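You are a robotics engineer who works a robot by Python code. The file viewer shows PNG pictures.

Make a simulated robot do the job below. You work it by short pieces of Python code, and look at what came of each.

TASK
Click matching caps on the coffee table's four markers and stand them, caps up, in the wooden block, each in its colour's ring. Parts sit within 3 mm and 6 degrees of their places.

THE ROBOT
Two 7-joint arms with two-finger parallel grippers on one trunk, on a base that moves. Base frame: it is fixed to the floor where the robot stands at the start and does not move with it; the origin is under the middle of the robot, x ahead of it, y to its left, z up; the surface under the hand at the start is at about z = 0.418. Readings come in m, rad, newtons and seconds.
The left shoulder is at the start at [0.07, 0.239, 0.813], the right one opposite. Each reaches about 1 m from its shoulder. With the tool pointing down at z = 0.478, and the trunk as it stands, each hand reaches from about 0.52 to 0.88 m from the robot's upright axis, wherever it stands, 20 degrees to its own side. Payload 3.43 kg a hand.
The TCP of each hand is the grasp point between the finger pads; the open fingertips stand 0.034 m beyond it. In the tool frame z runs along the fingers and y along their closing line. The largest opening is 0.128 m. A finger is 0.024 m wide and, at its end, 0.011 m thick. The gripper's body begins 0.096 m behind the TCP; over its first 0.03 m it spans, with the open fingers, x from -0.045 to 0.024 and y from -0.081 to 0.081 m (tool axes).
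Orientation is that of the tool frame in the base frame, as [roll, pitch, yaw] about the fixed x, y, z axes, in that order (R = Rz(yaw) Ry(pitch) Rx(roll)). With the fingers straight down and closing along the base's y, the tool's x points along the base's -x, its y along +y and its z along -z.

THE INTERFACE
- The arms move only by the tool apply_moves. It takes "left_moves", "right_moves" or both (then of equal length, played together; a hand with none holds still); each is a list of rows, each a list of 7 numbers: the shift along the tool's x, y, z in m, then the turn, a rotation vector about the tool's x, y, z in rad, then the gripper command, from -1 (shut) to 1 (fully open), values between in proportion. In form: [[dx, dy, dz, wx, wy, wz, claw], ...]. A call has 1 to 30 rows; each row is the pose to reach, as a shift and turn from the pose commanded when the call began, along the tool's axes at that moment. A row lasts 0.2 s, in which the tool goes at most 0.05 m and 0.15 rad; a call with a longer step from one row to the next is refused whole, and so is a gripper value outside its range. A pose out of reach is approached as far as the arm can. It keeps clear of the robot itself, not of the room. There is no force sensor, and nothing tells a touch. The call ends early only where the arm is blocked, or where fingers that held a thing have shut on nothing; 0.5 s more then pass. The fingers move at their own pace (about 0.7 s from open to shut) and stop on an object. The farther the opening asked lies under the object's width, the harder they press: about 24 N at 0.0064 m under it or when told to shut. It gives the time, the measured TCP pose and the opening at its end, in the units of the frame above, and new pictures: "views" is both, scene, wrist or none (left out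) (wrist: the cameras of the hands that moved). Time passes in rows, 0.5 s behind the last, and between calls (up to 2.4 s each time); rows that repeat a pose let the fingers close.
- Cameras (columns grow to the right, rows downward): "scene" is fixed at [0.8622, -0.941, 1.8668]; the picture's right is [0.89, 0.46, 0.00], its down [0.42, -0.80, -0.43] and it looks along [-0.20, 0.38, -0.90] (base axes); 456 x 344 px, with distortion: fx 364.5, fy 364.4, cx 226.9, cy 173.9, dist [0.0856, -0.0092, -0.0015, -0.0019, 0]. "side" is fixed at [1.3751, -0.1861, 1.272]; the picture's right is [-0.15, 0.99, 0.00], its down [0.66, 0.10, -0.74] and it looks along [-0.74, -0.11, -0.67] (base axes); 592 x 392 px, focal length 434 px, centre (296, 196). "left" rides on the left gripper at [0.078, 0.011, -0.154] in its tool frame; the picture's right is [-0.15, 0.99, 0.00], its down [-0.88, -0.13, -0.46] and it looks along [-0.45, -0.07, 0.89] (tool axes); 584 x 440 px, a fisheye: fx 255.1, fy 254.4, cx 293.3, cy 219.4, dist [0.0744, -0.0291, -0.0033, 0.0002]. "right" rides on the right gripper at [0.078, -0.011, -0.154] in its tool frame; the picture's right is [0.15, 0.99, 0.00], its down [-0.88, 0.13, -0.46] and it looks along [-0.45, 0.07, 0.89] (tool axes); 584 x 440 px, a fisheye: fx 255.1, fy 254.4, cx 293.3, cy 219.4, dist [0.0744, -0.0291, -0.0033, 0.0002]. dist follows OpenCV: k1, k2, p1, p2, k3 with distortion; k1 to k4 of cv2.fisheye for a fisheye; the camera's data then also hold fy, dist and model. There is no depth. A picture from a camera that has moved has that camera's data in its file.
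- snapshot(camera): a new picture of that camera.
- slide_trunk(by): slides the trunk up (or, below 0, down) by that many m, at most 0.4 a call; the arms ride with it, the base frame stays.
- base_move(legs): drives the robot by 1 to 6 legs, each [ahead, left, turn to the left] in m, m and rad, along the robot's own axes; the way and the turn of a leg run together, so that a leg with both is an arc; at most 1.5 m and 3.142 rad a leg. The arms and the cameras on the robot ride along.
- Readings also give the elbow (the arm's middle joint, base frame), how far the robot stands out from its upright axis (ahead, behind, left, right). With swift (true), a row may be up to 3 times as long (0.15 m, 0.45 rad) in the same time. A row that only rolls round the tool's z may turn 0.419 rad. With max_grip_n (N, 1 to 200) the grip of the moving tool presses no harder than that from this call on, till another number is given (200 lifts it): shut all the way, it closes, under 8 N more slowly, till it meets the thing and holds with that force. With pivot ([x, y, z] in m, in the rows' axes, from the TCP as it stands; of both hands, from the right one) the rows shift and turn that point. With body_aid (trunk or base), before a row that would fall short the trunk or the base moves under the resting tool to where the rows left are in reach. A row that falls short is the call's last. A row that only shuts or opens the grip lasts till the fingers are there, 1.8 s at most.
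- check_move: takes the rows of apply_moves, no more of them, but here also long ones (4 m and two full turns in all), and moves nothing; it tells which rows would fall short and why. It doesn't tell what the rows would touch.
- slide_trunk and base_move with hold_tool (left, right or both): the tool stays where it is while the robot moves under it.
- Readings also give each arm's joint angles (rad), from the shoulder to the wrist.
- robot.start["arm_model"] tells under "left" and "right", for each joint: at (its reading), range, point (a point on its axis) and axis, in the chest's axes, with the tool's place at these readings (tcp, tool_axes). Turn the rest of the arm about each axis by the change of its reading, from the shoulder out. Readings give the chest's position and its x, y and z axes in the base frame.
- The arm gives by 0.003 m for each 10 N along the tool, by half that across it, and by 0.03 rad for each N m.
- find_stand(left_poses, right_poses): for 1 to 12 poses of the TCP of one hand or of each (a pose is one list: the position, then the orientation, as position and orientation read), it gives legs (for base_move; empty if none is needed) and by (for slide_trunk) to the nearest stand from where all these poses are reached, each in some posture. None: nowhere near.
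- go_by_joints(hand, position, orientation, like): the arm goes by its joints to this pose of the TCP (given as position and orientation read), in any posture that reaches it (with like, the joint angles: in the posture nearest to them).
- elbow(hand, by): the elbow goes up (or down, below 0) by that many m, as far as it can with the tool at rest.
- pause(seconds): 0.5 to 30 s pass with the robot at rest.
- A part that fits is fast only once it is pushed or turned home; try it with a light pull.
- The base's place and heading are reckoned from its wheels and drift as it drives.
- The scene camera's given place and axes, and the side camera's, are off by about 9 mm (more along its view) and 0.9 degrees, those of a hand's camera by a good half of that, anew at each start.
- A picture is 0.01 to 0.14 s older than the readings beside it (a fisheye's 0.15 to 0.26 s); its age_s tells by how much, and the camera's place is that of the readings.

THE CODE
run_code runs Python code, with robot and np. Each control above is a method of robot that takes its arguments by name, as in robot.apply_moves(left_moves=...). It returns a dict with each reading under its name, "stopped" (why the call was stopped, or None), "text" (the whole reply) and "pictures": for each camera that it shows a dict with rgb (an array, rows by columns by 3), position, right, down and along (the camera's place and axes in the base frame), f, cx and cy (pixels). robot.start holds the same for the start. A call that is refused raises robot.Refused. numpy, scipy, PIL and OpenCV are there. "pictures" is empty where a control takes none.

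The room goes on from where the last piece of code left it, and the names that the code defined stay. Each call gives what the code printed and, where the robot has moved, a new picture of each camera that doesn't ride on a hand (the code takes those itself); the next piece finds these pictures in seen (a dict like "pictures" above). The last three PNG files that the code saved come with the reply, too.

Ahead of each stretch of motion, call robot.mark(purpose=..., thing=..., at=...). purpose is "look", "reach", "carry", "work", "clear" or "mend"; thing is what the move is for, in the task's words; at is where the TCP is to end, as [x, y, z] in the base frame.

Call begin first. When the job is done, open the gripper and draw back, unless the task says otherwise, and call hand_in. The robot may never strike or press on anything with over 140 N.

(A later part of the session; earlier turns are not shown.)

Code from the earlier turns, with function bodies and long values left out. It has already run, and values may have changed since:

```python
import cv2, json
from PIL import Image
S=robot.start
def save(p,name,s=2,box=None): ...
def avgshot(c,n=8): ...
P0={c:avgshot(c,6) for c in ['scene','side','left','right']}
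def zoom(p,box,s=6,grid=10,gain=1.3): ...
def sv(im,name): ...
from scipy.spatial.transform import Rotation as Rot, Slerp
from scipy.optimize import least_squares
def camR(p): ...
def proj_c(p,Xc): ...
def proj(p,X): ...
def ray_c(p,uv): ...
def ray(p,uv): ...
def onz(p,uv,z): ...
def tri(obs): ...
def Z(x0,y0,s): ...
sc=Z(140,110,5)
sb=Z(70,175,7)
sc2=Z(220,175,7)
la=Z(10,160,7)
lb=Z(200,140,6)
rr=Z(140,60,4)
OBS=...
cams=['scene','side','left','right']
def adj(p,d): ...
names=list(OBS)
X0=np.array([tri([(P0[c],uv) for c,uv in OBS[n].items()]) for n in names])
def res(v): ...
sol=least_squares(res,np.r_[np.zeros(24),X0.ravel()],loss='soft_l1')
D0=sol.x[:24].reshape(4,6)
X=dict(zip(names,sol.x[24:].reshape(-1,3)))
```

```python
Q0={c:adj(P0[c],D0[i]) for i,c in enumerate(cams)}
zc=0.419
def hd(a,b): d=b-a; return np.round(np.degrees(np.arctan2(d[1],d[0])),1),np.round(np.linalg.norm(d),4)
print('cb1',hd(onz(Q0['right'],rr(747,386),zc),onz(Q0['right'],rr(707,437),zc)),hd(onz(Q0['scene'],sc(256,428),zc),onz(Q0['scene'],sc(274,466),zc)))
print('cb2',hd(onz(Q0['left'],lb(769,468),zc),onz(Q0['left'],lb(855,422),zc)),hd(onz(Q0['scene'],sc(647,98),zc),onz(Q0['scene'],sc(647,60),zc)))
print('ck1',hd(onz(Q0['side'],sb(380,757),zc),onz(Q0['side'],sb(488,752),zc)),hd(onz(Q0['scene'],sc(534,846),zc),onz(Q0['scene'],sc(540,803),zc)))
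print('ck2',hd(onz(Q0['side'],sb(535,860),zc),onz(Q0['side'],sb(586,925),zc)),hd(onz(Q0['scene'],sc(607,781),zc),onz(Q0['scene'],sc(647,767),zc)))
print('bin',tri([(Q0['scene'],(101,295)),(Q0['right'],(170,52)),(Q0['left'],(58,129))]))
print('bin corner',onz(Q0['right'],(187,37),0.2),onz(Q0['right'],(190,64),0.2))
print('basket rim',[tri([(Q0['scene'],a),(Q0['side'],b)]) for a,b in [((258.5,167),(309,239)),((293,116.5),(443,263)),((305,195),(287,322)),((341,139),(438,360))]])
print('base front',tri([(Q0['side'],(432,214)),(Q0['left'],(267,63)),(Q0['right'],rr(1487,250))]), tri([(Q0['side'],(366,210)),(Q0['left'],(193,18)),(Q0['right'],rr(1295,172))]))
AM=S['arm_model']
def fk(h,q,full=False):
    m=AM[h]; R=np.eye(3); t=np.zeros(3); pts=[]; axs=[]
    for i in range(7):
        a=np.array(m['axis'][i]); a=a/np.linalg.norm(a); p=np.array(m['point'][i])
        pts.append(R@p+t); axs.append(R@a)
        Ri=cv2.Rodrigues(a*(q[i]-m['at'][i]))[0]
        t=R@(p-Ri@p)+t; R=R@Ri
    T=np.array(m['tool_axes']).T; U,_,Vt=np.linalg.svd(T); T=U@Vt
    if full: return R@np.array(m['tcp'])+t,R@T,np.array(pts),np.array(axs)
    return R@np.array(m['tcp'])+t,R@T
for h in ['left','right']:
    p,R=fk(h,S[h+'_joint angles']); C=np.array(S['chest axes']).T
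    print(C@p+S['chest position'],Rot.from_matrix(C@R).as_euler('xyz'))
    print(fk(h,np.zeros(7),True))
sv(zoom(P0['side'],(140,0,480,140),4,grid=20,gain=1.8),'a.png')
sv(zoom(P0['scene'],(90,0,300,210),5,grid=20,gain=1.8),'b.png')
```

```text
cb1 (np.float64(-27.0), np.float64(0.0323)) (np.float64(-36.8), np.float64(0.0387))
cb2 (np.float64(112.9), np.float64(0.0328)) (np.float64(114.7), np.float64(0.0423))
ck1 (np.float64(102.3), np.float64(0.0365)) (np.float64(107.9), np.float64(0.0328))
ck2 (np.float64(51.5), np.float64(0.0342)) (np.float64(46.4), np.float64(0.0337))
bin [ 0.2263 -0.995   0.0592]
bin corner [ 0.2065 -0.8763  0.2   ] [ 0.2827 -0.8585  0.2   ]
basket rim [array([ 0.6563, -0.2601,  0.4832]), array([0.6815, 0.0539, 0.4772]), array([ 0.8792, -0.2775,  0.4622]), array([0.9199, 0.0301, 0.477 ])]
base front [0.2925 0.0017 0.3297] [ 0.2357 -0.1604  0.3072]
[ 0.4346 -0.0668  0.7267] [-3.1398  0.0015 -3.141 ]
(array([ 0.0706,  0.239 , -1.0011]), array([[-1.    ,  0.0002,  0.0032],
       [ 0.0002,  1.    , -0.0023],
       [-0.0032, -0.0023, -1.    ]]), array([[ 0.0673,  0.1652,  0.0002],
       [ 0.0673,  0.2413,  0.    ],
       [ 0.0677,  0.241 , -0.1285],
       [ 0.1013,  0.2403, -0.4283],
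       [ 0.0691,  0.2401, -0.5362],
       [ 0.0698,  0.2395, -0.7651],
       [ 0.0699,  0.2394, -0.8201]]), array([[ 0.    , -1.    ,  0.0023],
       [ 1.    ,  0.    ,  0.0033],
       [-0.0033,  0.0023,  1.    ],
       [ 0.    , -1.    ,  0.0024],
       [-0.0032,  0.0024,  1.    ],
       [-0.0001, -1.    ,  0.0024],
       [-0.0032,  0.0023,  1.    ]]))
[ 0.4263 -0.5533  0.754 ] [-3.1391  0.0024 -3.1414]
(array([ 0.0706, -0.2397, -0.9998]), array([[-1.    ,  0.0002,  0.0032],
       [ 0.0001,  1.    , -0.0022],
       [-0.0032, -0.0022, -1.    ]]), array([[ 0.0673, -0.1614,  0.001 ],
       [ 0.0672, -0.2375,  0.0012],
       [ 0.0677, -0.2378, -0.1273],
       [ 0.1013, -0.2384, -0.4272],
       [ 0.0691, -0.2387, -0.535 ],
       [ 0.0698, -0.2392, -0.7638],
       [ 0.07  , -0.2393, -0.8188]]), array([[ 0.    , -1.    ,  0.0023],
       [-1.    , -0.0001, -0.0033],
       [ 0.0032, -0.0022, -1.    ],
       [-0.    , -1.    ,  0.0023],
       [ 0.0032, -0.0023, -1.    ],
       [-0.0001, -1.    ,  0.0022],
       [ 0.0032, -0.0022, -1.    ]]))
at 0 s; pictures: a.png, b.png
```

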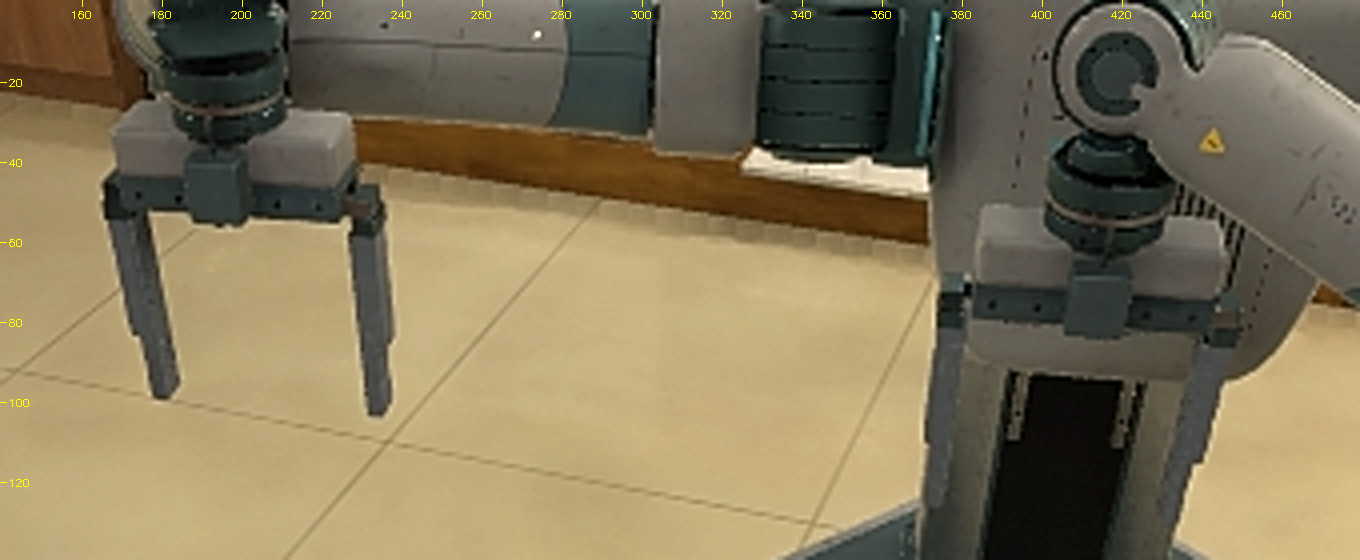

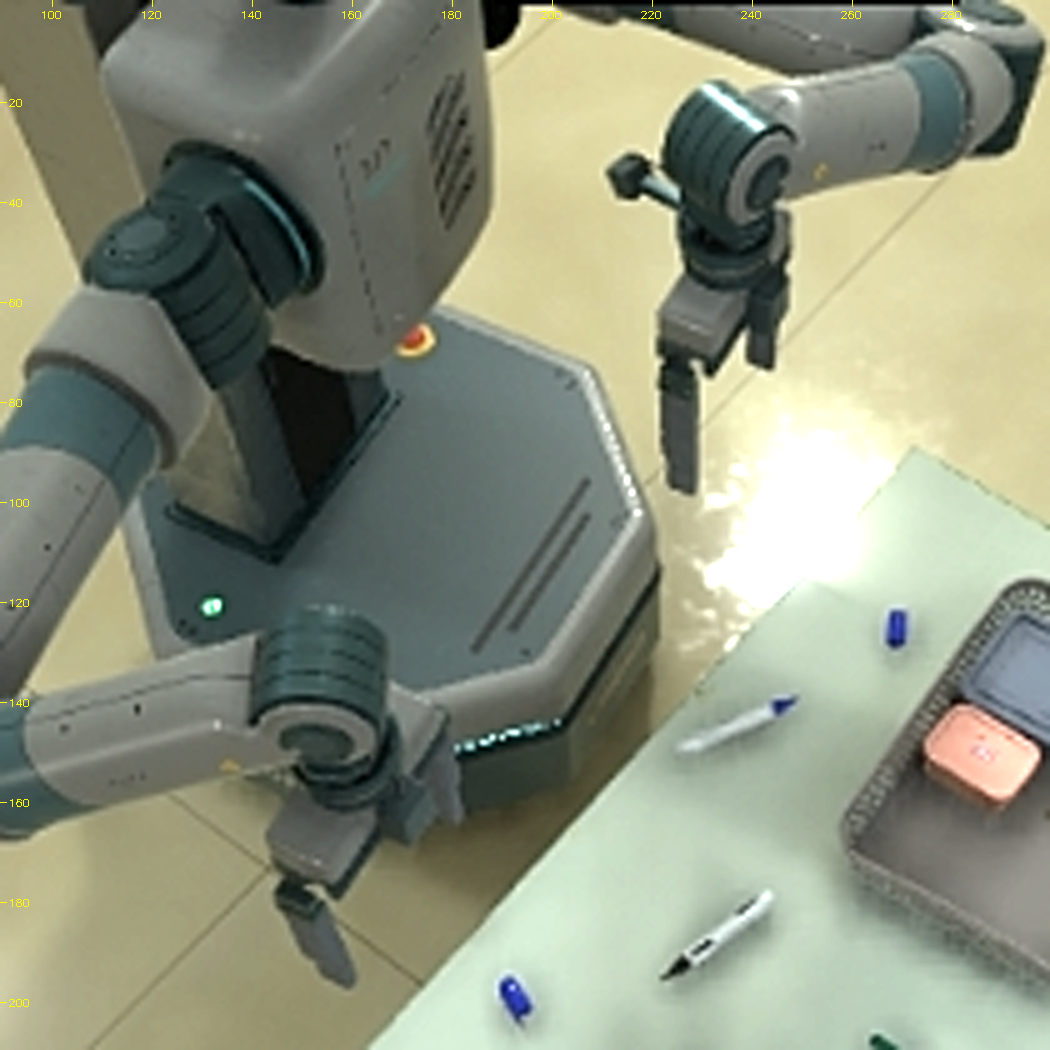

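```python
K=np.array([0,0,1.])
ST={'r':S}
def pose(h,r=None):
    r=r or ST['r']; return np.array(r[h+'_position'],float),Rot.from_euler('xyz',r[h+'_orientation']).as_matrix()
def hv(psi): return np.array([np.cos(np.radians(psi)),np.sin(np.radians(psi)),0])
def Rpick(psi,lam):   # psi: heading of the direction towards the marker's tail (cap's opening); camera on that side
    a=hv(psi); l=np.radians(lam); z=np.sin(l)*a-np.cos(l)*K; x=np.cos(l)*a+np.sin(l)*K
    return np.array([x,np.cross(z,x),z]).T
def Rup(phi,lam):     # same grip with the part upright, fingers pointing along heading phi
    f=hv(phi); l=np.radians(lam); z=np.cos(l)*f-np.sin(l)*K; x=-np.cos(l)*K-np.sin(l)*f
    return np.array([x,np.cross(z,x),z]).T
WID={'left':0.128,'right':0.128}
def claw(w): return float(np.clip(w/0.064-1,-1,1))
def plan(h,wps,v,w):
    p0,R0=pose(h); P=[p0]+[np.array(x[0],float) for x in wps]; Rs=[R0]+[x[1] for x in wps]
    W=[WID[h]]
    for x in wps: W.append(x[2] if len(x)>2 and x[2] is not None else W[-1])
    c=[0]
    for i in range(1,len(P)):
        ang=np.linalg.norm(Rot.from_matrix(Rs[i-1].T@Rs[i]).as_rotvec())
        vv=wps[i-1][3] if len(wps[i-1])>3 else v
        c.append(c[-1]+max(np.linalg.norm(P[i]-P[i-1])/vv,ang/w,1e-3))
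    return np.array(c),np.array(P),Rs,np.array(W)
def rows_for(pl,n,sm):
    c,P,Rs,W=pl; m=20
    k=max(int(sm*m),1); N=n*m-k+1
    t=np.clip(np.r_[np.zeros(k-1),np.linspace(0,c[-1],N+1),np.full(k-1,c[-1])],0,c[-1])
    pp=np.stack([np.interp(t,c,P[:,j]) for j in range(3)],1); ww=np.interp(t,c,W)
    q=Slerp(c,Rot.from_matrix(np.array(Rs)))(t).as_quat()
    for i in range(1,len(q)):
        if q[i]@q[i-1]<0:q[i]*=-1
    f=lambda a:np.convolve(a,np.ones(k)/k,'valid')[m::m]
    pp=np.stack([f(pp[:,j]) for j in range(3)],1); q=np.stack([f(q[:,j]) for j in range(4)],1); ww=f(ww)
    out=[]
    for p,qq,w_ in zip(pp,q,ww):
        R=Rot.from_quat(qq).as_matrix()
        out.append([float(x) for x in np.r_[Rs[0].T@(p-P[0]),Rot.from_matrix(Rs[0].T@R).as_rotvec(),claw(w_)]])
    assert len(out)==n
    return out
def show(r,hs=('left','right')):
    print('t',r['time'],'stopped',r['stopped'],'chest',r['chest position'])
    for h in hs: print(' ',h,r[h+'_position'],r[h+'_orientation'],'w',r[h+'_grip_width'],'q',r[h+'_joint angles'],'elb',r[h+'_elbow'])
def go(left=None,right=None,v=0.04,w=0.135,sm=2,check=False,n=None,**kw):
    pl={h:plan(h,x,v,w) for h,x in (('left',left),('right',right)) if x}
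    n=n or int(np.ceil(max(p[0][-1] for p in pl.values())+sm))
    args={h+'_moves':rows_for(p,n,sm) for h,p in pl.items()}
    if check:
        print(n,'rows:',robot.check_move(**args)['text']); return
    r=robot.apply_moves(**args,**kw); ST['r']=r
    for h,p in pl.items():
        WID[h]=p[3][-1]; pp,RR=pose(h)
        print(h,'err mm',(pp-p[1][-1])*1000,'deg',np.degrees(Rot.from_matrix(RR@p[2][-1].T).as_rotvec()))
    show(r,list(pl))
    if r['stopped']: print(r['text'])
    return r
def grip(left=None,right=None,n=1,**kw):
    args={}
    for h,x in (('left',left),('right',right)):
        if x is not None: args[h+'_moves']=[[0,0,0,0,0,0,claw(x)]]*n; WID[h]=x
    r=robot.apply_moves(**args,**kw); ST['r']=r; show(r); return r
def tcp_for(pt,psi,lam,zt,rad=0.008,clear=0.0015):
    # TCP such that the middle of the pads' contact line is at pt (xy), lowest finger corner `clear` over the table
    R=Rpick(psi,lam); l=np.radians(lam)
    z=zt+clear+0.034*np.cos(l)+0.012*abs(np.sin(l))
    hgt=zt+rad-z   # axis height relative to the TCP
    s=np.linspace(-0.05,0.06,1101); L=(s[:,None]*hv(psi)+hgt*K)@R
    ok=(abs(L[:,0])<=0.012)&(L[:,2]<=0.034); s0=s[ok].mean()
    return np.array([pt[0],pt[1],z])-s0*hv(psi),R
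ZT=0.412
uB2=(X['B2tail']-X['B2tip']); uB2/=np.linalg.norm(uB2)
pL,RL=tcp_for(X['B2tip']+0.060*uB2,54.1-180,0,ZT)
pR,RR=tcp_for(X['cb1'],-30,30,ZT)
print(pL,pR)
hovL=(pL+0.065*K,RL,0.045); hovR=(pR+0.065*K-0.015*hv(-30),RR,0.045)
go([hovL,(pL,RL)],[hovR,(pR,RR)],check=True)
```

```text
[ 0.5102 -0.1638  0.4475] [ 0.4529 -0.4899  0.4489]
24 rows: every row is in reach
at 0 s; pictures: scene, side
```

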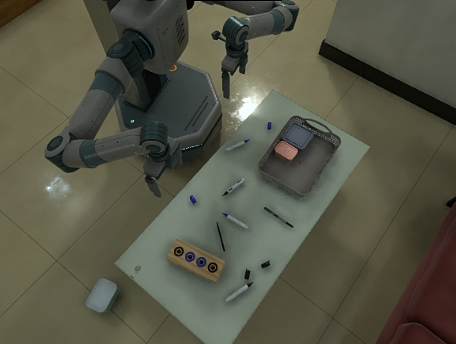

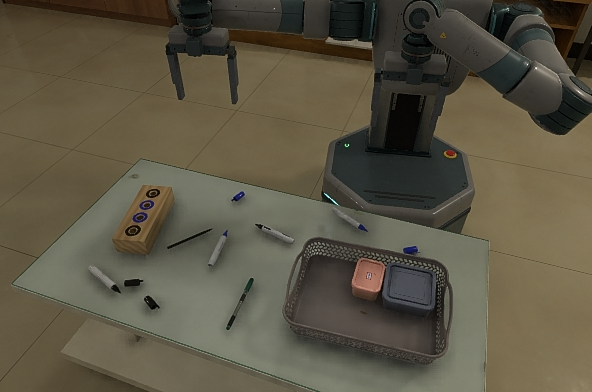

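```python
gL=RL.T@(np.r_[(X['B2tip']+0.060*uB2)[:2],ZT+0.008]-pL); gR=RR.T@(np.r_[X['cb1'][:2],ZT+0.008]-pR); print(gL,gR)
def at(pt,R,g,*a): return (np.array(pt)-R@g,R)+a
for M,fl,fr in [((0.60,-0.20,0.58),-60,30),((0.58,-0.22,0.58),-60,25),((0.62,-0.12,0.60),-50,40)]:
    M=np.array(M)
    go([hovL,(pL,RL),(pL+0.07*K,RL),at(M,Rup(fl,0),gL)],[hovR,(pR,RR),(pR+0.07*K,RR),at(M+0.11*K,Rup(fr,30),gR)],check=True,v=0.1,w=0.35,sm=1)
M=np.array((0.60,-0.20,0.58))
go(None,[hovR,(pR,RR),(pR+0.07*K,RR),at(M+0.11*K-[0,.15,0],Rup(30,30),gR),at(X['h3']+0.14*K,Rup(-15,30),gR),at(X['h3']+0.07*K,Rup(-15,30),gR)],check=True,v=0.1,w=0.35,sm=1)
print(np.degrees(Rot.from_matrix(Rup(30,30)@RR.T).as_rotvec()),np.degrees(Rot.from_matrix(Rup(-60,0)@RL.T).as_rotvec()))
```

```text
[0.0001 0.     0.0275] [-0.0055 -0.      0.0302]
17 rows: every row is in reach
17 rows: right hand would fall short: row 17 (row 17: joint 4 at its end (1 is at the shoulder); short by 0.005 m and 0.035 rad; the last pose is in reach with the trunk moved by -0.05 m; with body_aid the robot looks for a place from which the rows are in reach)
17 rows: every row is in reach
22 rows: every row is in reach
[104.7645   0.     -90.7287] [  -5.3128 -103.0947  -86.6262]
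at 0 s; pictures: scene, side
```

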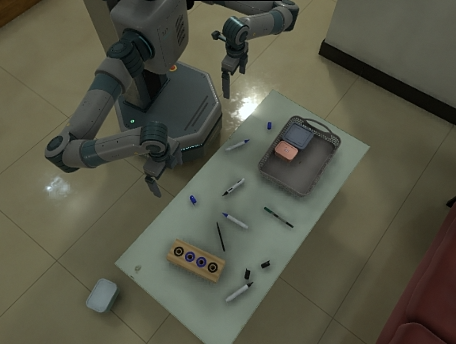

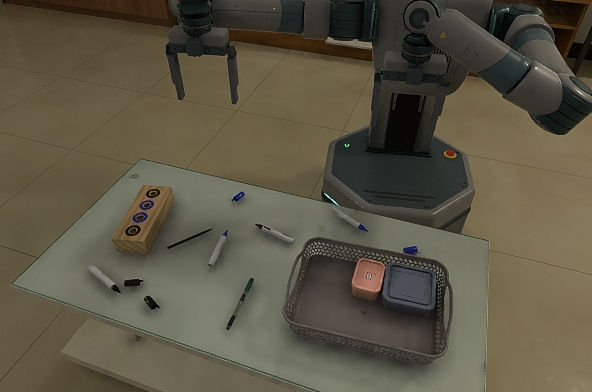

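```python
robot.mark(purpose='reach',thing='blue marker (left hand) and blue cap (right hand)',at=[float(x) for x in pR])
r=go([hovL],[hovR])
def shots(cs=('left','right'),n=5):
    out={}
    for c in cs:
        out[c]=avgshot(c,n if c in('left','right') else 2)
        if c in('left','right'): out[c]['tcp']=pose(c); out[c]['w']=ST['r'][c+'_grip_width']
        out[c]['cam']=c
    return out
for c in cams:
    P0[c]['cam']=c
    if c in('left','right'): P0[c]['tcp']=pose(c,S); P0[c]['w']=S[c+'_grip_width']
P1=shots(cams)
sv(zoom(P1['left'],(0,0,584,320),3,grid=20,gain=1.4),'a.png')
sv(zoom(P1['right'],(0,0,584,320),3,grid=20,gain=1.4),'b.png')
for P in (P0,P1):
  for h in ('left','right'):
    p,R=P[h]['tcp']; print(h,R.T@(P[h]['position']-p),Rot.from_matrix(R.T@camR(P[h])).as_rotvec())
```

```text
left err mm [0.1662 0.9854 0.6   ] deg [ 0.0746  0.2002 -0.1508]
right err mm [-0.8646  0.5482  0.8551] deg [-0.1802 -0.0547 -0.212 ]
t 5.8 stopped None chest [0.003, -0.0025, 0.8125]
  left [0.5104, -0.1628, 0.5131] [3.138, -0.001, -2.2] w 0.046 q [1.443, -0.072, -1.585, 1.543, 1.443, -1.56, 2.559] elb [0.4914, 0.1762, 0.7598]
  right [0.439, -0.4819, 0.5148] [3.139, -0.526, -0.526] w 0.0461 q [1.316, 1.536, -1.653, 2.443, 0.763, -1.34, -1.56] elb [0.1149, -0.6681, 0.7993]
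left [ 0.077   0.0127 -0.1535] [-0.349  -0.4061  1.6852]
right [ 0.0778 -0.0122 -0.1527] [-0.3896 -0.336   1.3977]
left [ 0.0776  0.0128 -0.1542] [-0.349  -0.4055  1.6805]
right [ 0.0786 -0.0112 -0.1547] [-0.3896 -0.3368  1.3952]
at 6 s; pictures: scene, side, a.png, b.png
```

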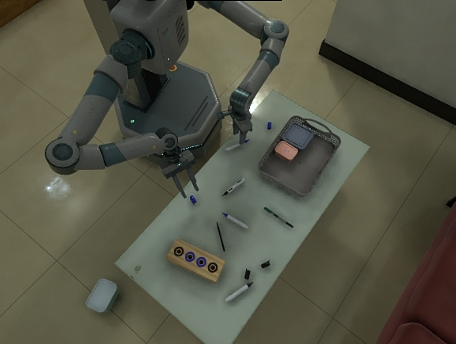

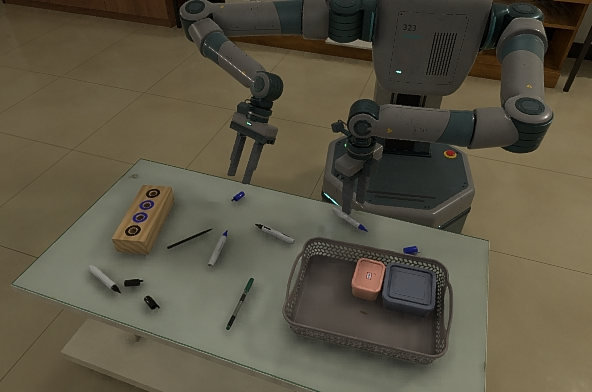

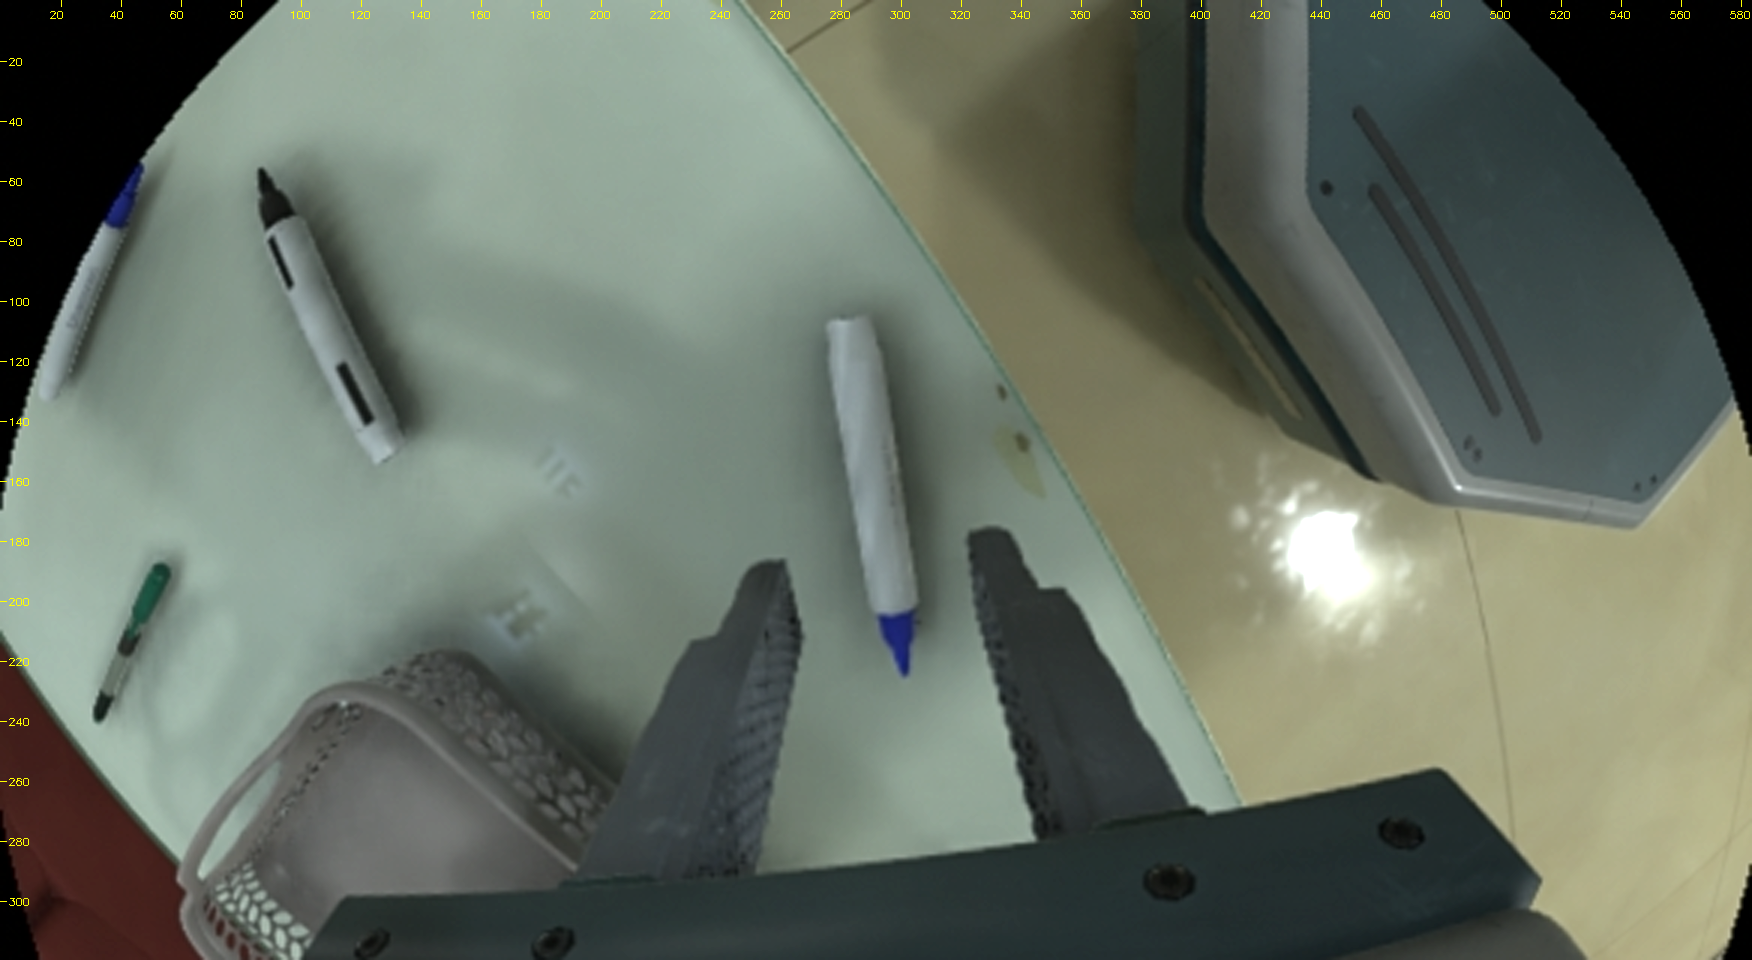

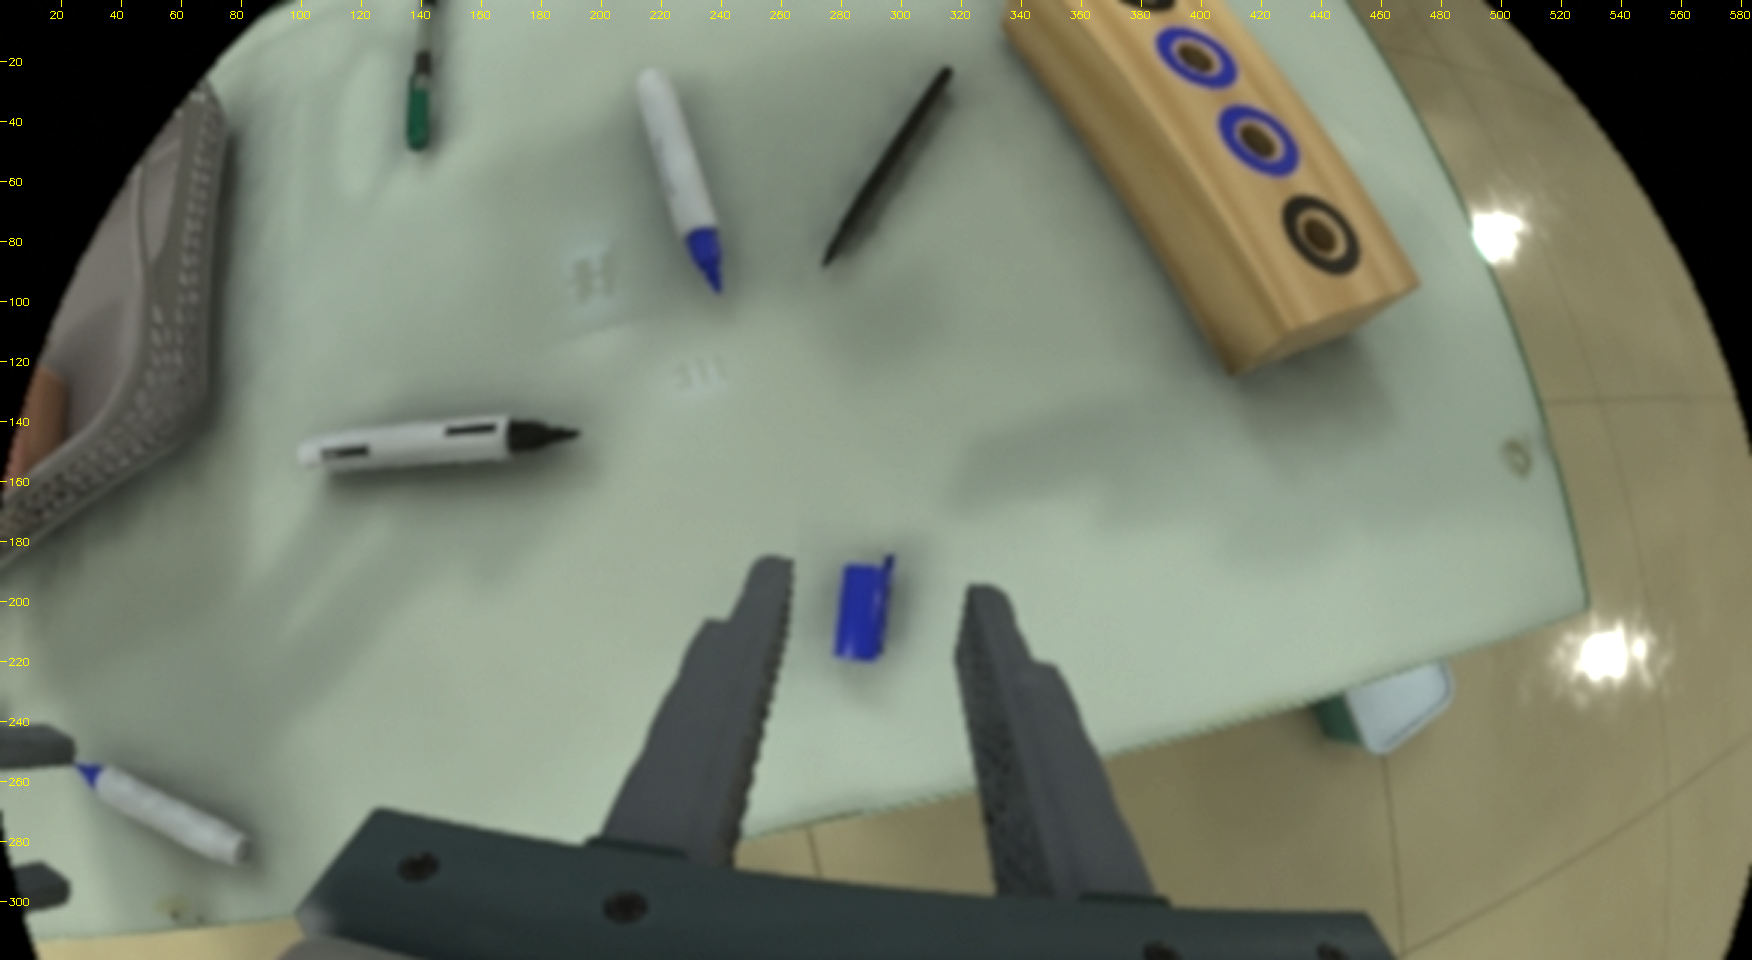

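```python
sv(np.vstack([np.hstack([zoom(P0['left'],(185,165,245,245),8,gain=1.6),zoom(P0['left'],(355,150,415,230),8,gain=1.6)]),np.hstack([zoom(P0['right'],(175,160,235,240),8,gain=1.6),zoom(P0['right'],(345,175,405,255),8,gain=1.6)])]),'a.png')
sv(zoom(P1['left'],(220,95,370,245),8,gain=1.6),'b.png')
sv(zoom(P1['right'],(230,165,360,255),10,gain=1.6),'c.png')
```

```text
at 6 s; pictures: a.png, b.png, c.png
```

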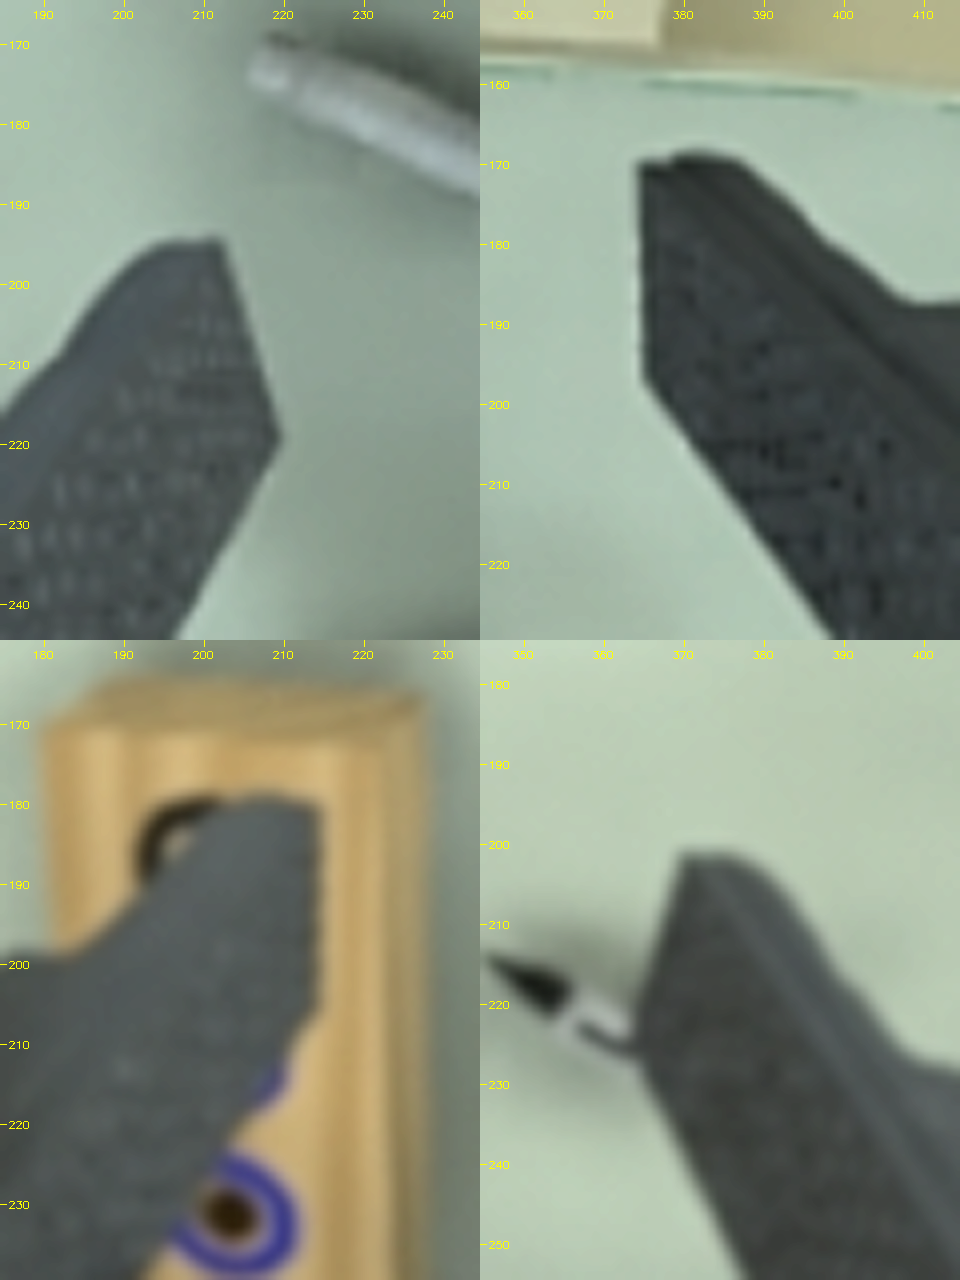

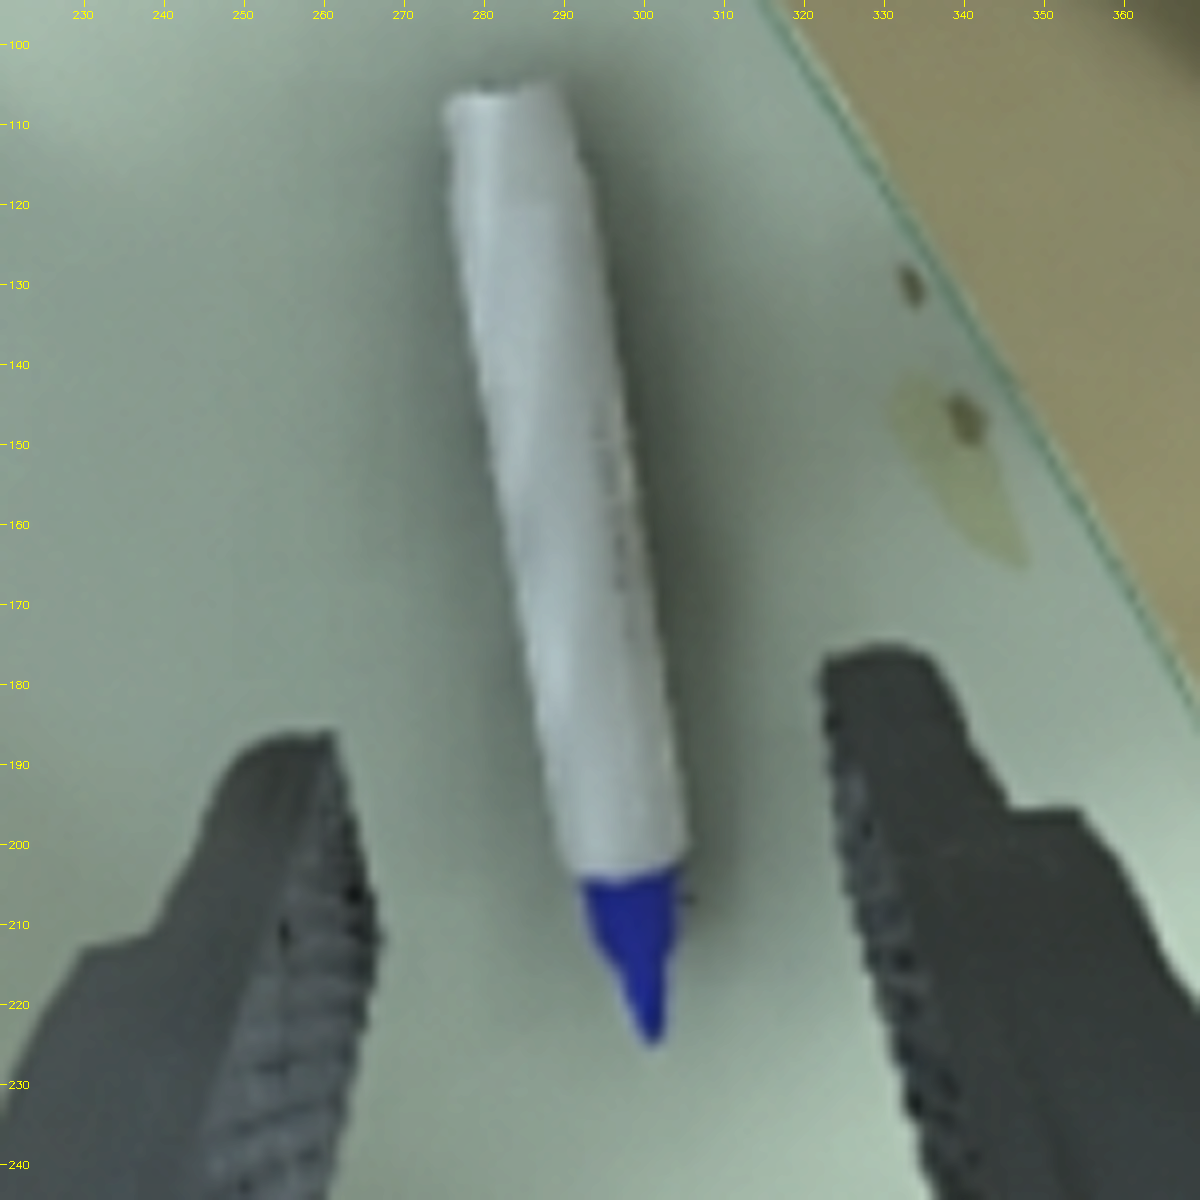

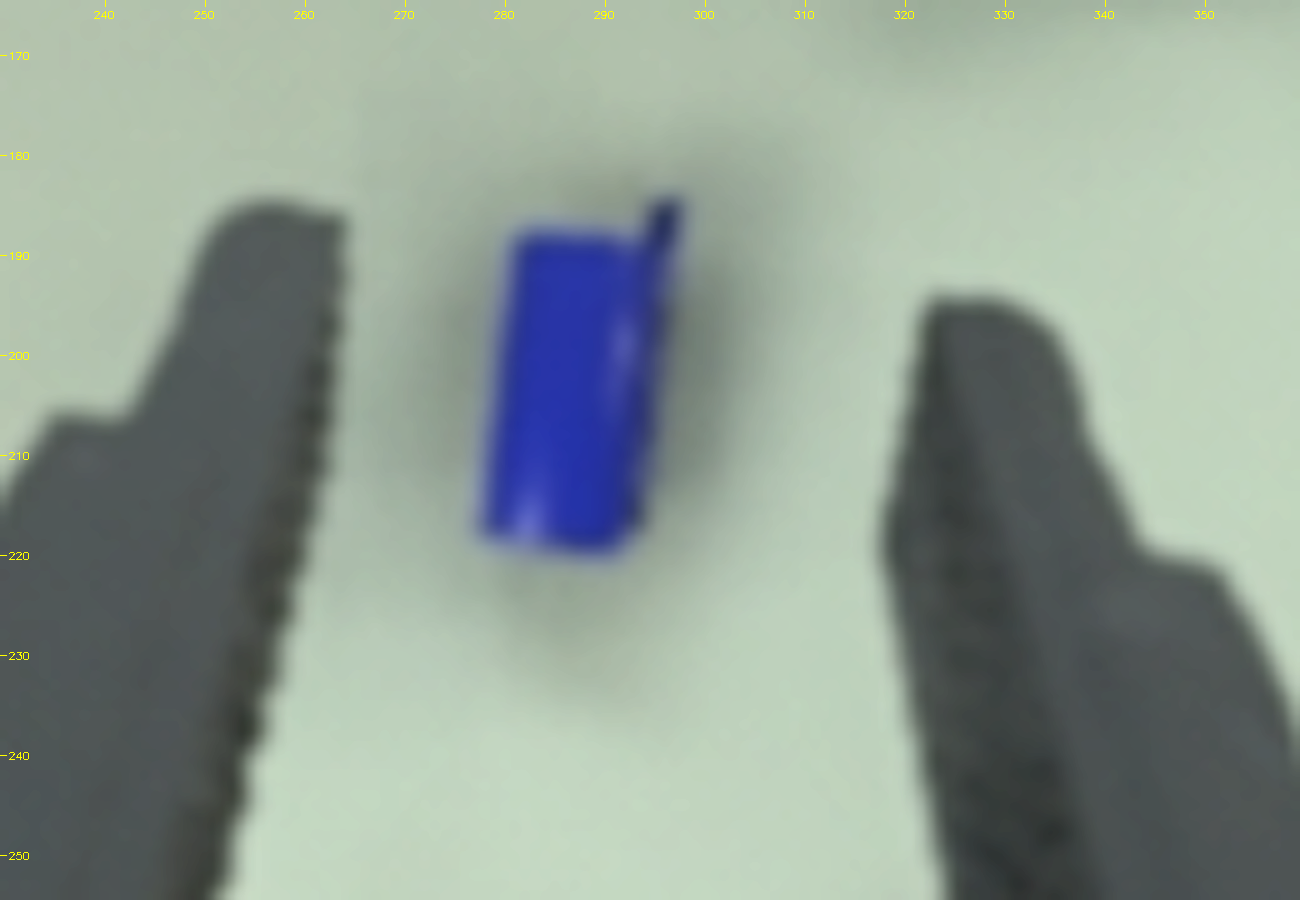

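```python
PIC={}
for c in cams: PIC[c+'0']=P0[c]; PIC[c+'1']=P1[c]
OB={n:{c+'0':uv for c,uv in o.items()} for n,o in OBS.items()}
z3=Z(0,0,3); zb=Z(220,95,8); zc_=Z(230,165,10)
def add(key,d):
    for n,uv in d.items(): OB.setdefault(n,{})[key]=uv
add('left1',dict(K1tip=z3(260,168),K1tail=z3(389,452),B1tail=z3(47,397),gtop=z3(164,564),gend=z3(98,722),B2tip=zb(654,1047),B2tail=zb(502,93),d1=zb(911,286),d2=zb(966,419),
   s1a=z3(1357,110),s1b=z3(1537,439),s2a=z3(1374,187),s2b=z3(1497,413),k1a=z3(281,263),k1b=z3(355,394)))
add('right1',dict(h1=z3(1321,235),h2=z3(1258,141),h3=z3(1196,58),ptip=z3(823,266),pend=z3(949,68),B1tip=z3(719,294),B1tail=z3(650,73),K1tip=z3(581,433),K1tail=z3(300,455),gtop=z3(417,151),
   cb1=zc_(566,392),B2tail=z3(243,853),stain=z3(1517,457),tc1=z3(1588,607),bc1=z3(1281,334),bc4=z3(1421,285),k1a=z3(471,429),k1b=z3(345,452),d2=z3(177,912)))
add('left0',dict(d1=lb(252,103),d2=lb(309,112),s1a=(252.3,27.5),s1b=(358.5,14.5),s2a=(271,33.5),s2b=(342.5,24.5)))
add('right0',dict(s1a=rr(1298,72),s1b=rr(1523,186),s2a=rr(1335,120),s2b=rr(1486,195),d2=rr(1294,516)))
add('side0',dict(s1a=sc2(1009,111),s1b=sc2(1503,162),s2a=sc2(1089,149),s2b=sc2(1426,183),k1a=sc2(331,372)))
add('scene0',dict(s1a=Z(90,0,5)(474,651),s1b=Z(90,0,5)(588,480),s2a=Z(90,0,5)(511,631),s2b=Z(90,0,5)(588,515)))
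# pad corners: (key, sign x, sign y, uv)
FO=[('left0',1,-1,Z(185,165,8)(222,238)),('left0',-1,-1,Z(185,165,8)(282,438)),('left0',1,1,Z(355,150,8)(637-480,161)),('left0',-1,1,Z(355,150,8)(644-480,378)),
('right0',1,-1,Z(175,160,8)(322,803-640)),('right0',-1,-1,Z(175,160,8)(320,1015-640)),('right0',1,1,Z(345,175,8)(680-480,851-640)),('right0',-1,1,Z(345,175,8)(630-480,1048-640)),
('left1',1,-1,zb(334,730)),('left1',-1,-1,zb(384,938)),('left1',1,1,zb(820,657)),
('right1',1,-1,zc_(349,213)),('right1',1,1,zc_(924,294)),('right1',-1,1,zc_(880,545))]
def mount(h):
    ts=[];Rs=[]
    for p in PIC.values():
        if p['cam']==h: t,R=p['tcp']; ts.append(R.T@(p['position']-t)); Rs.append(R.T@camR(p))
    return np.mean(ts,0),Rot.from_matrix(np.array(Rs)).mean().as_matrix()
MN={h:mount(h) for h in('left','right')}
def tcp_of(p):
    t,R=p['tcp']; mt,mR=MN[p['cam']]; R2=camR(p)@mR.T; t2=p['position']-R2@mt
    return (t+t2)/2,Rot.from_matrix(np.array([R,R2])).mean().as_matrix()
rod=lambda v:cv2.Rodrigues(np.array(v,float))[0]
CAL={c:np.zeros(6) for c in cams}
def mk(p,t,R):
    q=dict(p); q['position']=t; q['right'],q['down'],q['along']=R.T; return q
def intool(p,cal=None):
    d=(cal or CAL)[p['cam']]; mt,mR=MN[p['cam']]; return mk(p,mt+d[:3],mR@rod(d[3:]))
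def cor(p,cal=None,e=np.zeros(6)):
    c=p['cam']; d=(cal or CAL)[c]
    if c in('scene','side'): return adj(p,d)
    if 'T' not in p: p['T']=tcp_of(p)
    t,R=p['T']; t=t+e[:3]; R=R@rod(e[3:]); mt,mR=MN[c]
    q=mk(p,t+R@(mt+d[:3]),R@mR@rod(d[3:])); q['T']=(t,R); return q
FLAT=['d1','d2','stain','tc1','tc2']; LOOSE=['B1tail','B2tail','K1tail','K2tail','bc1','tc1','tc2','cb1','cb2','gtop']
def bundle():
    global CAL,X,EE,FG,ZT
    names=[n for n in OB if len(OB[n])>1]; keys=[k for k in PIC if PIC[k]['cam'] in('left','right')]
    X0=np.array([tri([(cor(PIC[k]),uv) for k,uv in OB[n].items()]) for n in names]); nk=len(keys)
    byk={k:[(i,OB[n][k]) for i,n in enumerate(names) if k in OB[n]] for k in PIC}
    def un(v): return {c:v[6*i:6*i+6] for i,c in enumerate(cams)},dict(zip(keys,v[24:24+6*nk].reshape(-1,6))),v[24+6*nk:29+6*nk],v[29+6*nk:].reshape(-1,3)
    def res(v,rep=False):
        cal,E,g,Xs=un(v); out=[]
        for k,l in byk.items():
            if not l: continue
            q=cor(PIC[k],cal,E.get(k)); idx=[i for i,_ in l]
            e=proj(q,Xs[idx])-np.array([u for _,u in l]); sg=np.array([1.0 if names[i] in LOOSE else 0.35 for i in idx])
            if rep: print(k,round(float(np.sqrt(np.mean(e**2))),2),[(names[i],np.round(x,1).tolist()) for i,x in zip(idx,e) if np.abs(x).max()>0.9])
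            out.append((e/sg[:,None]).ravel())
        for k,sx,sy,uv in FO:
            e=proj(intool(PIC[k],cal),np.array([sx*(0.012+g[0]),sy*(PIC[k]['w']/2+g[1]),0.034+g[2]]))[0]-uv
            if rep: print('  f',k,sx,sy,e)
            out.append(e/0.35)
        for c in cams:
            k=1 if c in('scene','side') else 0.55; out+=[cal[c][:3]/(0.006*k),cal[c][3:]/(0.009*k)]
        for k in keys: out+=[E[k][:3]/0.0005,E[k][3:]/0.0015]
        out.append(g[:3]/0.0007)
        out.append(np.array([(Xs[names.index(n)][2]-0.412-g[3])/0.0005 for n in FLAT]))
        out.append(np.array([(Xs[names.index(n)][2]-0.462-g[4])/0.0002 for n in ['h1','h2','h3','h4','bc2','bc3','bc4']]))
        return np.concatenate(out)
    s=least_squares(res,np.r_[np.zeros(29+6*nk),X0.ravel()],loss='soft_l1',x_scale=0.001)
    CAL,EE,FG,Xs=un(s.x); X.update(zip(names,Xs)); res(s.x,True)
    sd=np.sqrt(np.diag(np.linalg.inv(s.jac.T@s.jac))); ZT=0.412+FG[3]
    print(CAL,EE,FG,'sd',sd[12:24],sd[24+6*nk:29+6*nk],'ZT',ZT,sep='\n')
bundle()
for n in X: print(n,X[n])
```

```text
scene0 0.34 [('bc2', [-0.3, -1.2])]
side0 0.28 [('K1tail', [-0.2, -0.9]), ('tc2', [-1.1, -0.3])]
left0 0.29 []
left1 0.29 [('K1tail', [0.0, 1.0])]
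right0 0.29 []
right1 0.29 [('K1tail', [1.0, 0.1])]
  f left0 1 -1 [-0.1279 -0.3783]
  f left0 -1 -1 [ 0.1233 -0.1028]
  f left0 1 1 [-0.0106  0.078 ]
  f left0 -1 1 [-0.0081  0.3168]
  f right0 1 -1 [0.007  0.0511]
  f right0 -1 -1 [-0.1964 -0.6764]
  f right0 1 1 [0.3168 0.1418]
  f right0 -1 1 [-0.5017 -0.4598]
  f left1 1 -1 [ 0.1752 -0.1242]
  f left1 -1 -1 [-0.1797  0.4123]
  f left1 1 1 [-0.1203 -0.0469]
  f right1 1 -1 [0.0713 0.2513]
  f right1 1 1 [0.5341 0.0518]
  f right1 -1 1 [-0.3064  0.0376]
{'scene': array([-0.0032, -0.0016,  0.0079,  0.0099,  0.0003,  0.0074]), 'side': array([ 0.0003, -0.0054,  0.0122, -0.0016, -0.0011, -0.0055]), 'left': array([-0.0045, -0.0012,  0.0013, -0.0006, -0.0053,  0.0076]), 'right': array([ 0.0047,  0.0011, -0.0049, -0.001 , -0.0009,  0.0007])}
{'left0': array([ 0.0003,  0.0007,  0.    , -0.0007, -0.0002, -0.0006]), 'left1': array([-0.0001, -0.0004, -0.0001,  0.0011,  0.0003,  0.0002]), 'right0': array([ 0.    , -0.    ,  0.0001, -0.0007,  0.0002, -0.0001]), 'right1': array([-0.0002, -0.0001, -0.    ,  0.0007, -0.0006, -0.0003])}
[-0.0004  0.0006 -0.0001  0.0041  0.0041]
sd
[0.0006 0.0004 0.001  0.0023 0.0019 0.0016 0.0006 0.0004 0.0011 0.0018 0.0016 0.0016]
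[0.0001 0.0002 0.0006 0.0015 0.0014]
ZT
0.41608792691302554
h1 [ 0.5291 -0.7168  0.4661]
h2 [ 0.5772 -0.7143  0.4661]
h3 [ 0.6253 -0.7122  0.4661]
h4 [ 0.6734 -0.7104  0.4661]
ptip [ 0.5939 -0.532   0.4207]
pend [ 0.6787 -0.6265  0.421 ]
B1tip [ 0.5955 -0.4894  0.4244]
B1tail [ 0.7204 -0.4981  0.4267]
K1tip [ 0.5624 -0.4218  0.4246]
K1tail [ 0.6085 -0.3075  0.4282]
B2tip [ 0.5439 -0.1175  0.4252]
B2tail [ 0.4703 -0.2173  0.4253]
cb1 [ 0.4595 -0.4919  0.425 ]
cb2 [ 0.592  -0.0082  0.4246]
K2tip [ 0.8292 -0.681   0.4233]
K2tail [ 0.7705 -0.7881  0.426 ]
ck1 [ 0.7991 -0.6668  0.4249]
ck2 [ 0.8458 -0.6007  0.4271]
gtop [ 0.7393 -0.3876  0.4223]
gend [ 0.8827 -0.4095  0.4228]
tc1 [ 0.3195 -0.8573  0.416 ]
tc2 [0.5175 0.1995 0.416 ]
bc1 [ 0.4951 -0.6755  0.4609]
bc2 [ 0.7039 -0.6666  0.466 ]
bc3 [ 0.7074 -0.7511  0.466 ]
bc4 [ 0.4981 -0.7592  0.466 ]
stain [ 0.411  -0.8369  0.4162]
d1 [ 0.4526 -0.1666  0.4162]
d2 [ 0.4589 -0.1497  0.4161]
s1a [ 0.1827 -0.1223  0.2556]
s1b [0.1838 0.1219 0.2569]
s2a [ 0.2049 -0.0825  0.256 ]
s2b [0.2064 0.0818 0.2577]
k1a [ 0.5797 -0.3837  0.4323]
k1b [ 0.5974 -0.3294  0.4318]
at 6 s; pictures: none, as the robot has not moved
```

```python
def C(k): return cor(PIC[k],None,EE.get(k,np.zeros(6)))
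zz=0.4245
q=C('left1')
a=[onz(q,zb(*u),zz) for u in [(451,212),(594,190),(556,848),(690,828)]]
print('marker',hd((a[0]+a[1])/2,(a[2]+a[3])/2),np.linalg.norm(a[0]-a[1]),np.linalg.norm(a[2]-a[3]),(a[0]+a[1])/2,(a[2]+a[3])/2, hd(X['B2tail'],X['B2tip']))
b=[onz(q,zb(*u),zz) for u in [(580,880),(680,864),(444,102),(560,82)]]; print(np.linalg.norm(b[0]-b[1]),np.linalg.norm((b[0]+b[1])/2-X['B2tip']),np.linalg.norm(b[2]-b[3]))
q=C('right1')
c=[onz(q,zc_(*u),zz) for u in [(512,230),(648,240),(478,540),(618,556),(665,197),(684,200),(645,525)]]
print('cap',hd(c[2],c[0]),hd(c[3],c[1]),hd(c[6],c[5]),np.linalg.norm(c[0]-c[1]),np.linalg.norm(c[2]-c[3]),np.mean(c[:4],0),np.linalg.norm(c[4]-c[1]))
def circ(c,a,r,n=40):
    a=a/np.linalg.norm(a); u=np.cross(a,[0.3,0.2,1]); u/=np.linalg.norm(u); v=np.cross(a,u); t=np.linspace(0,2*np.pi,n)
    return c+r*(np.cos(t)[:,None]*u+np.sin(t)[:,None]*v)
def sil(q,p0,p1,r0,r1=None):
    r1=r1 or r0; a=(p1-p0)/np.linalg.norm(p1-p0); n=np.cross(a,p0-q['position']); n/=np.linalg.norm(n); s=np.linspace(0,1,12)[:,None]
    return [p0+(p1-p0)*s+sg*n*(r0+(r1-r0)*s) for sg in(1,-1)]
def cyl(q,p0,p1,r0,r1=None): return sil(q,p0,p1,r0,r1)+[circ(p0,p1-p0,r0),circ(p1,p1-p0,r1 or r0)]
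def over(q,box,s,lines,gain=1.5,col=(255,60,60),grid=10):
    im=zoom(q,box,s,gain=gain,grid=grid)
    for L in lines:
        uv=(proj(q,L)-box[:2]+0.5)*s
        if len(uv)==1: cv2.circle(im,tuple(int(x) for x in uv[0]),3,col,1,cv2.LINE_AA)
        else: cv2.polylines(im,[np.round(uv*16).astype(np.int32)],False,col,1,cv2.LINE_AA,4)
    return im
cc=np.mean(c[:4],0); aa=hv(-28.5)
sv(np.hstack([over(q,(265,175,310,230),14,cyl(q,cc-0.0172*aa,cc+0.0172*aa,0.0077)),over(C('left0'),(85,165,130,220),14,cyl(C('left0'),cc-0.0172*aa,cc+0.0172*aa,0.0077))]),'a.png')
```

```text
marker (np.float64(53.5), np.float64(0.0806)) 0.01659182749835948 0.01733719362511172 [ 0.4781 -0.2067  0.4245] [ 0.526  -0.1418  0.4245] (np.float64(53.6), np.float64(0.124))
0.013060074950305844 0.025414435773843908 0.013328056071087953
cap (np.float64(-28.9), np.float64(0.0334)) (np.float64(-28.3), np.float64(0.0341)) (np.float64(-29.8), np.float64(0.0353)) 0.01459637626872003 0.014923133419914197 [ 0.4598 -0.4914  0.4245] 0.005066494623268522
at 6 s; pictures: a.png
```

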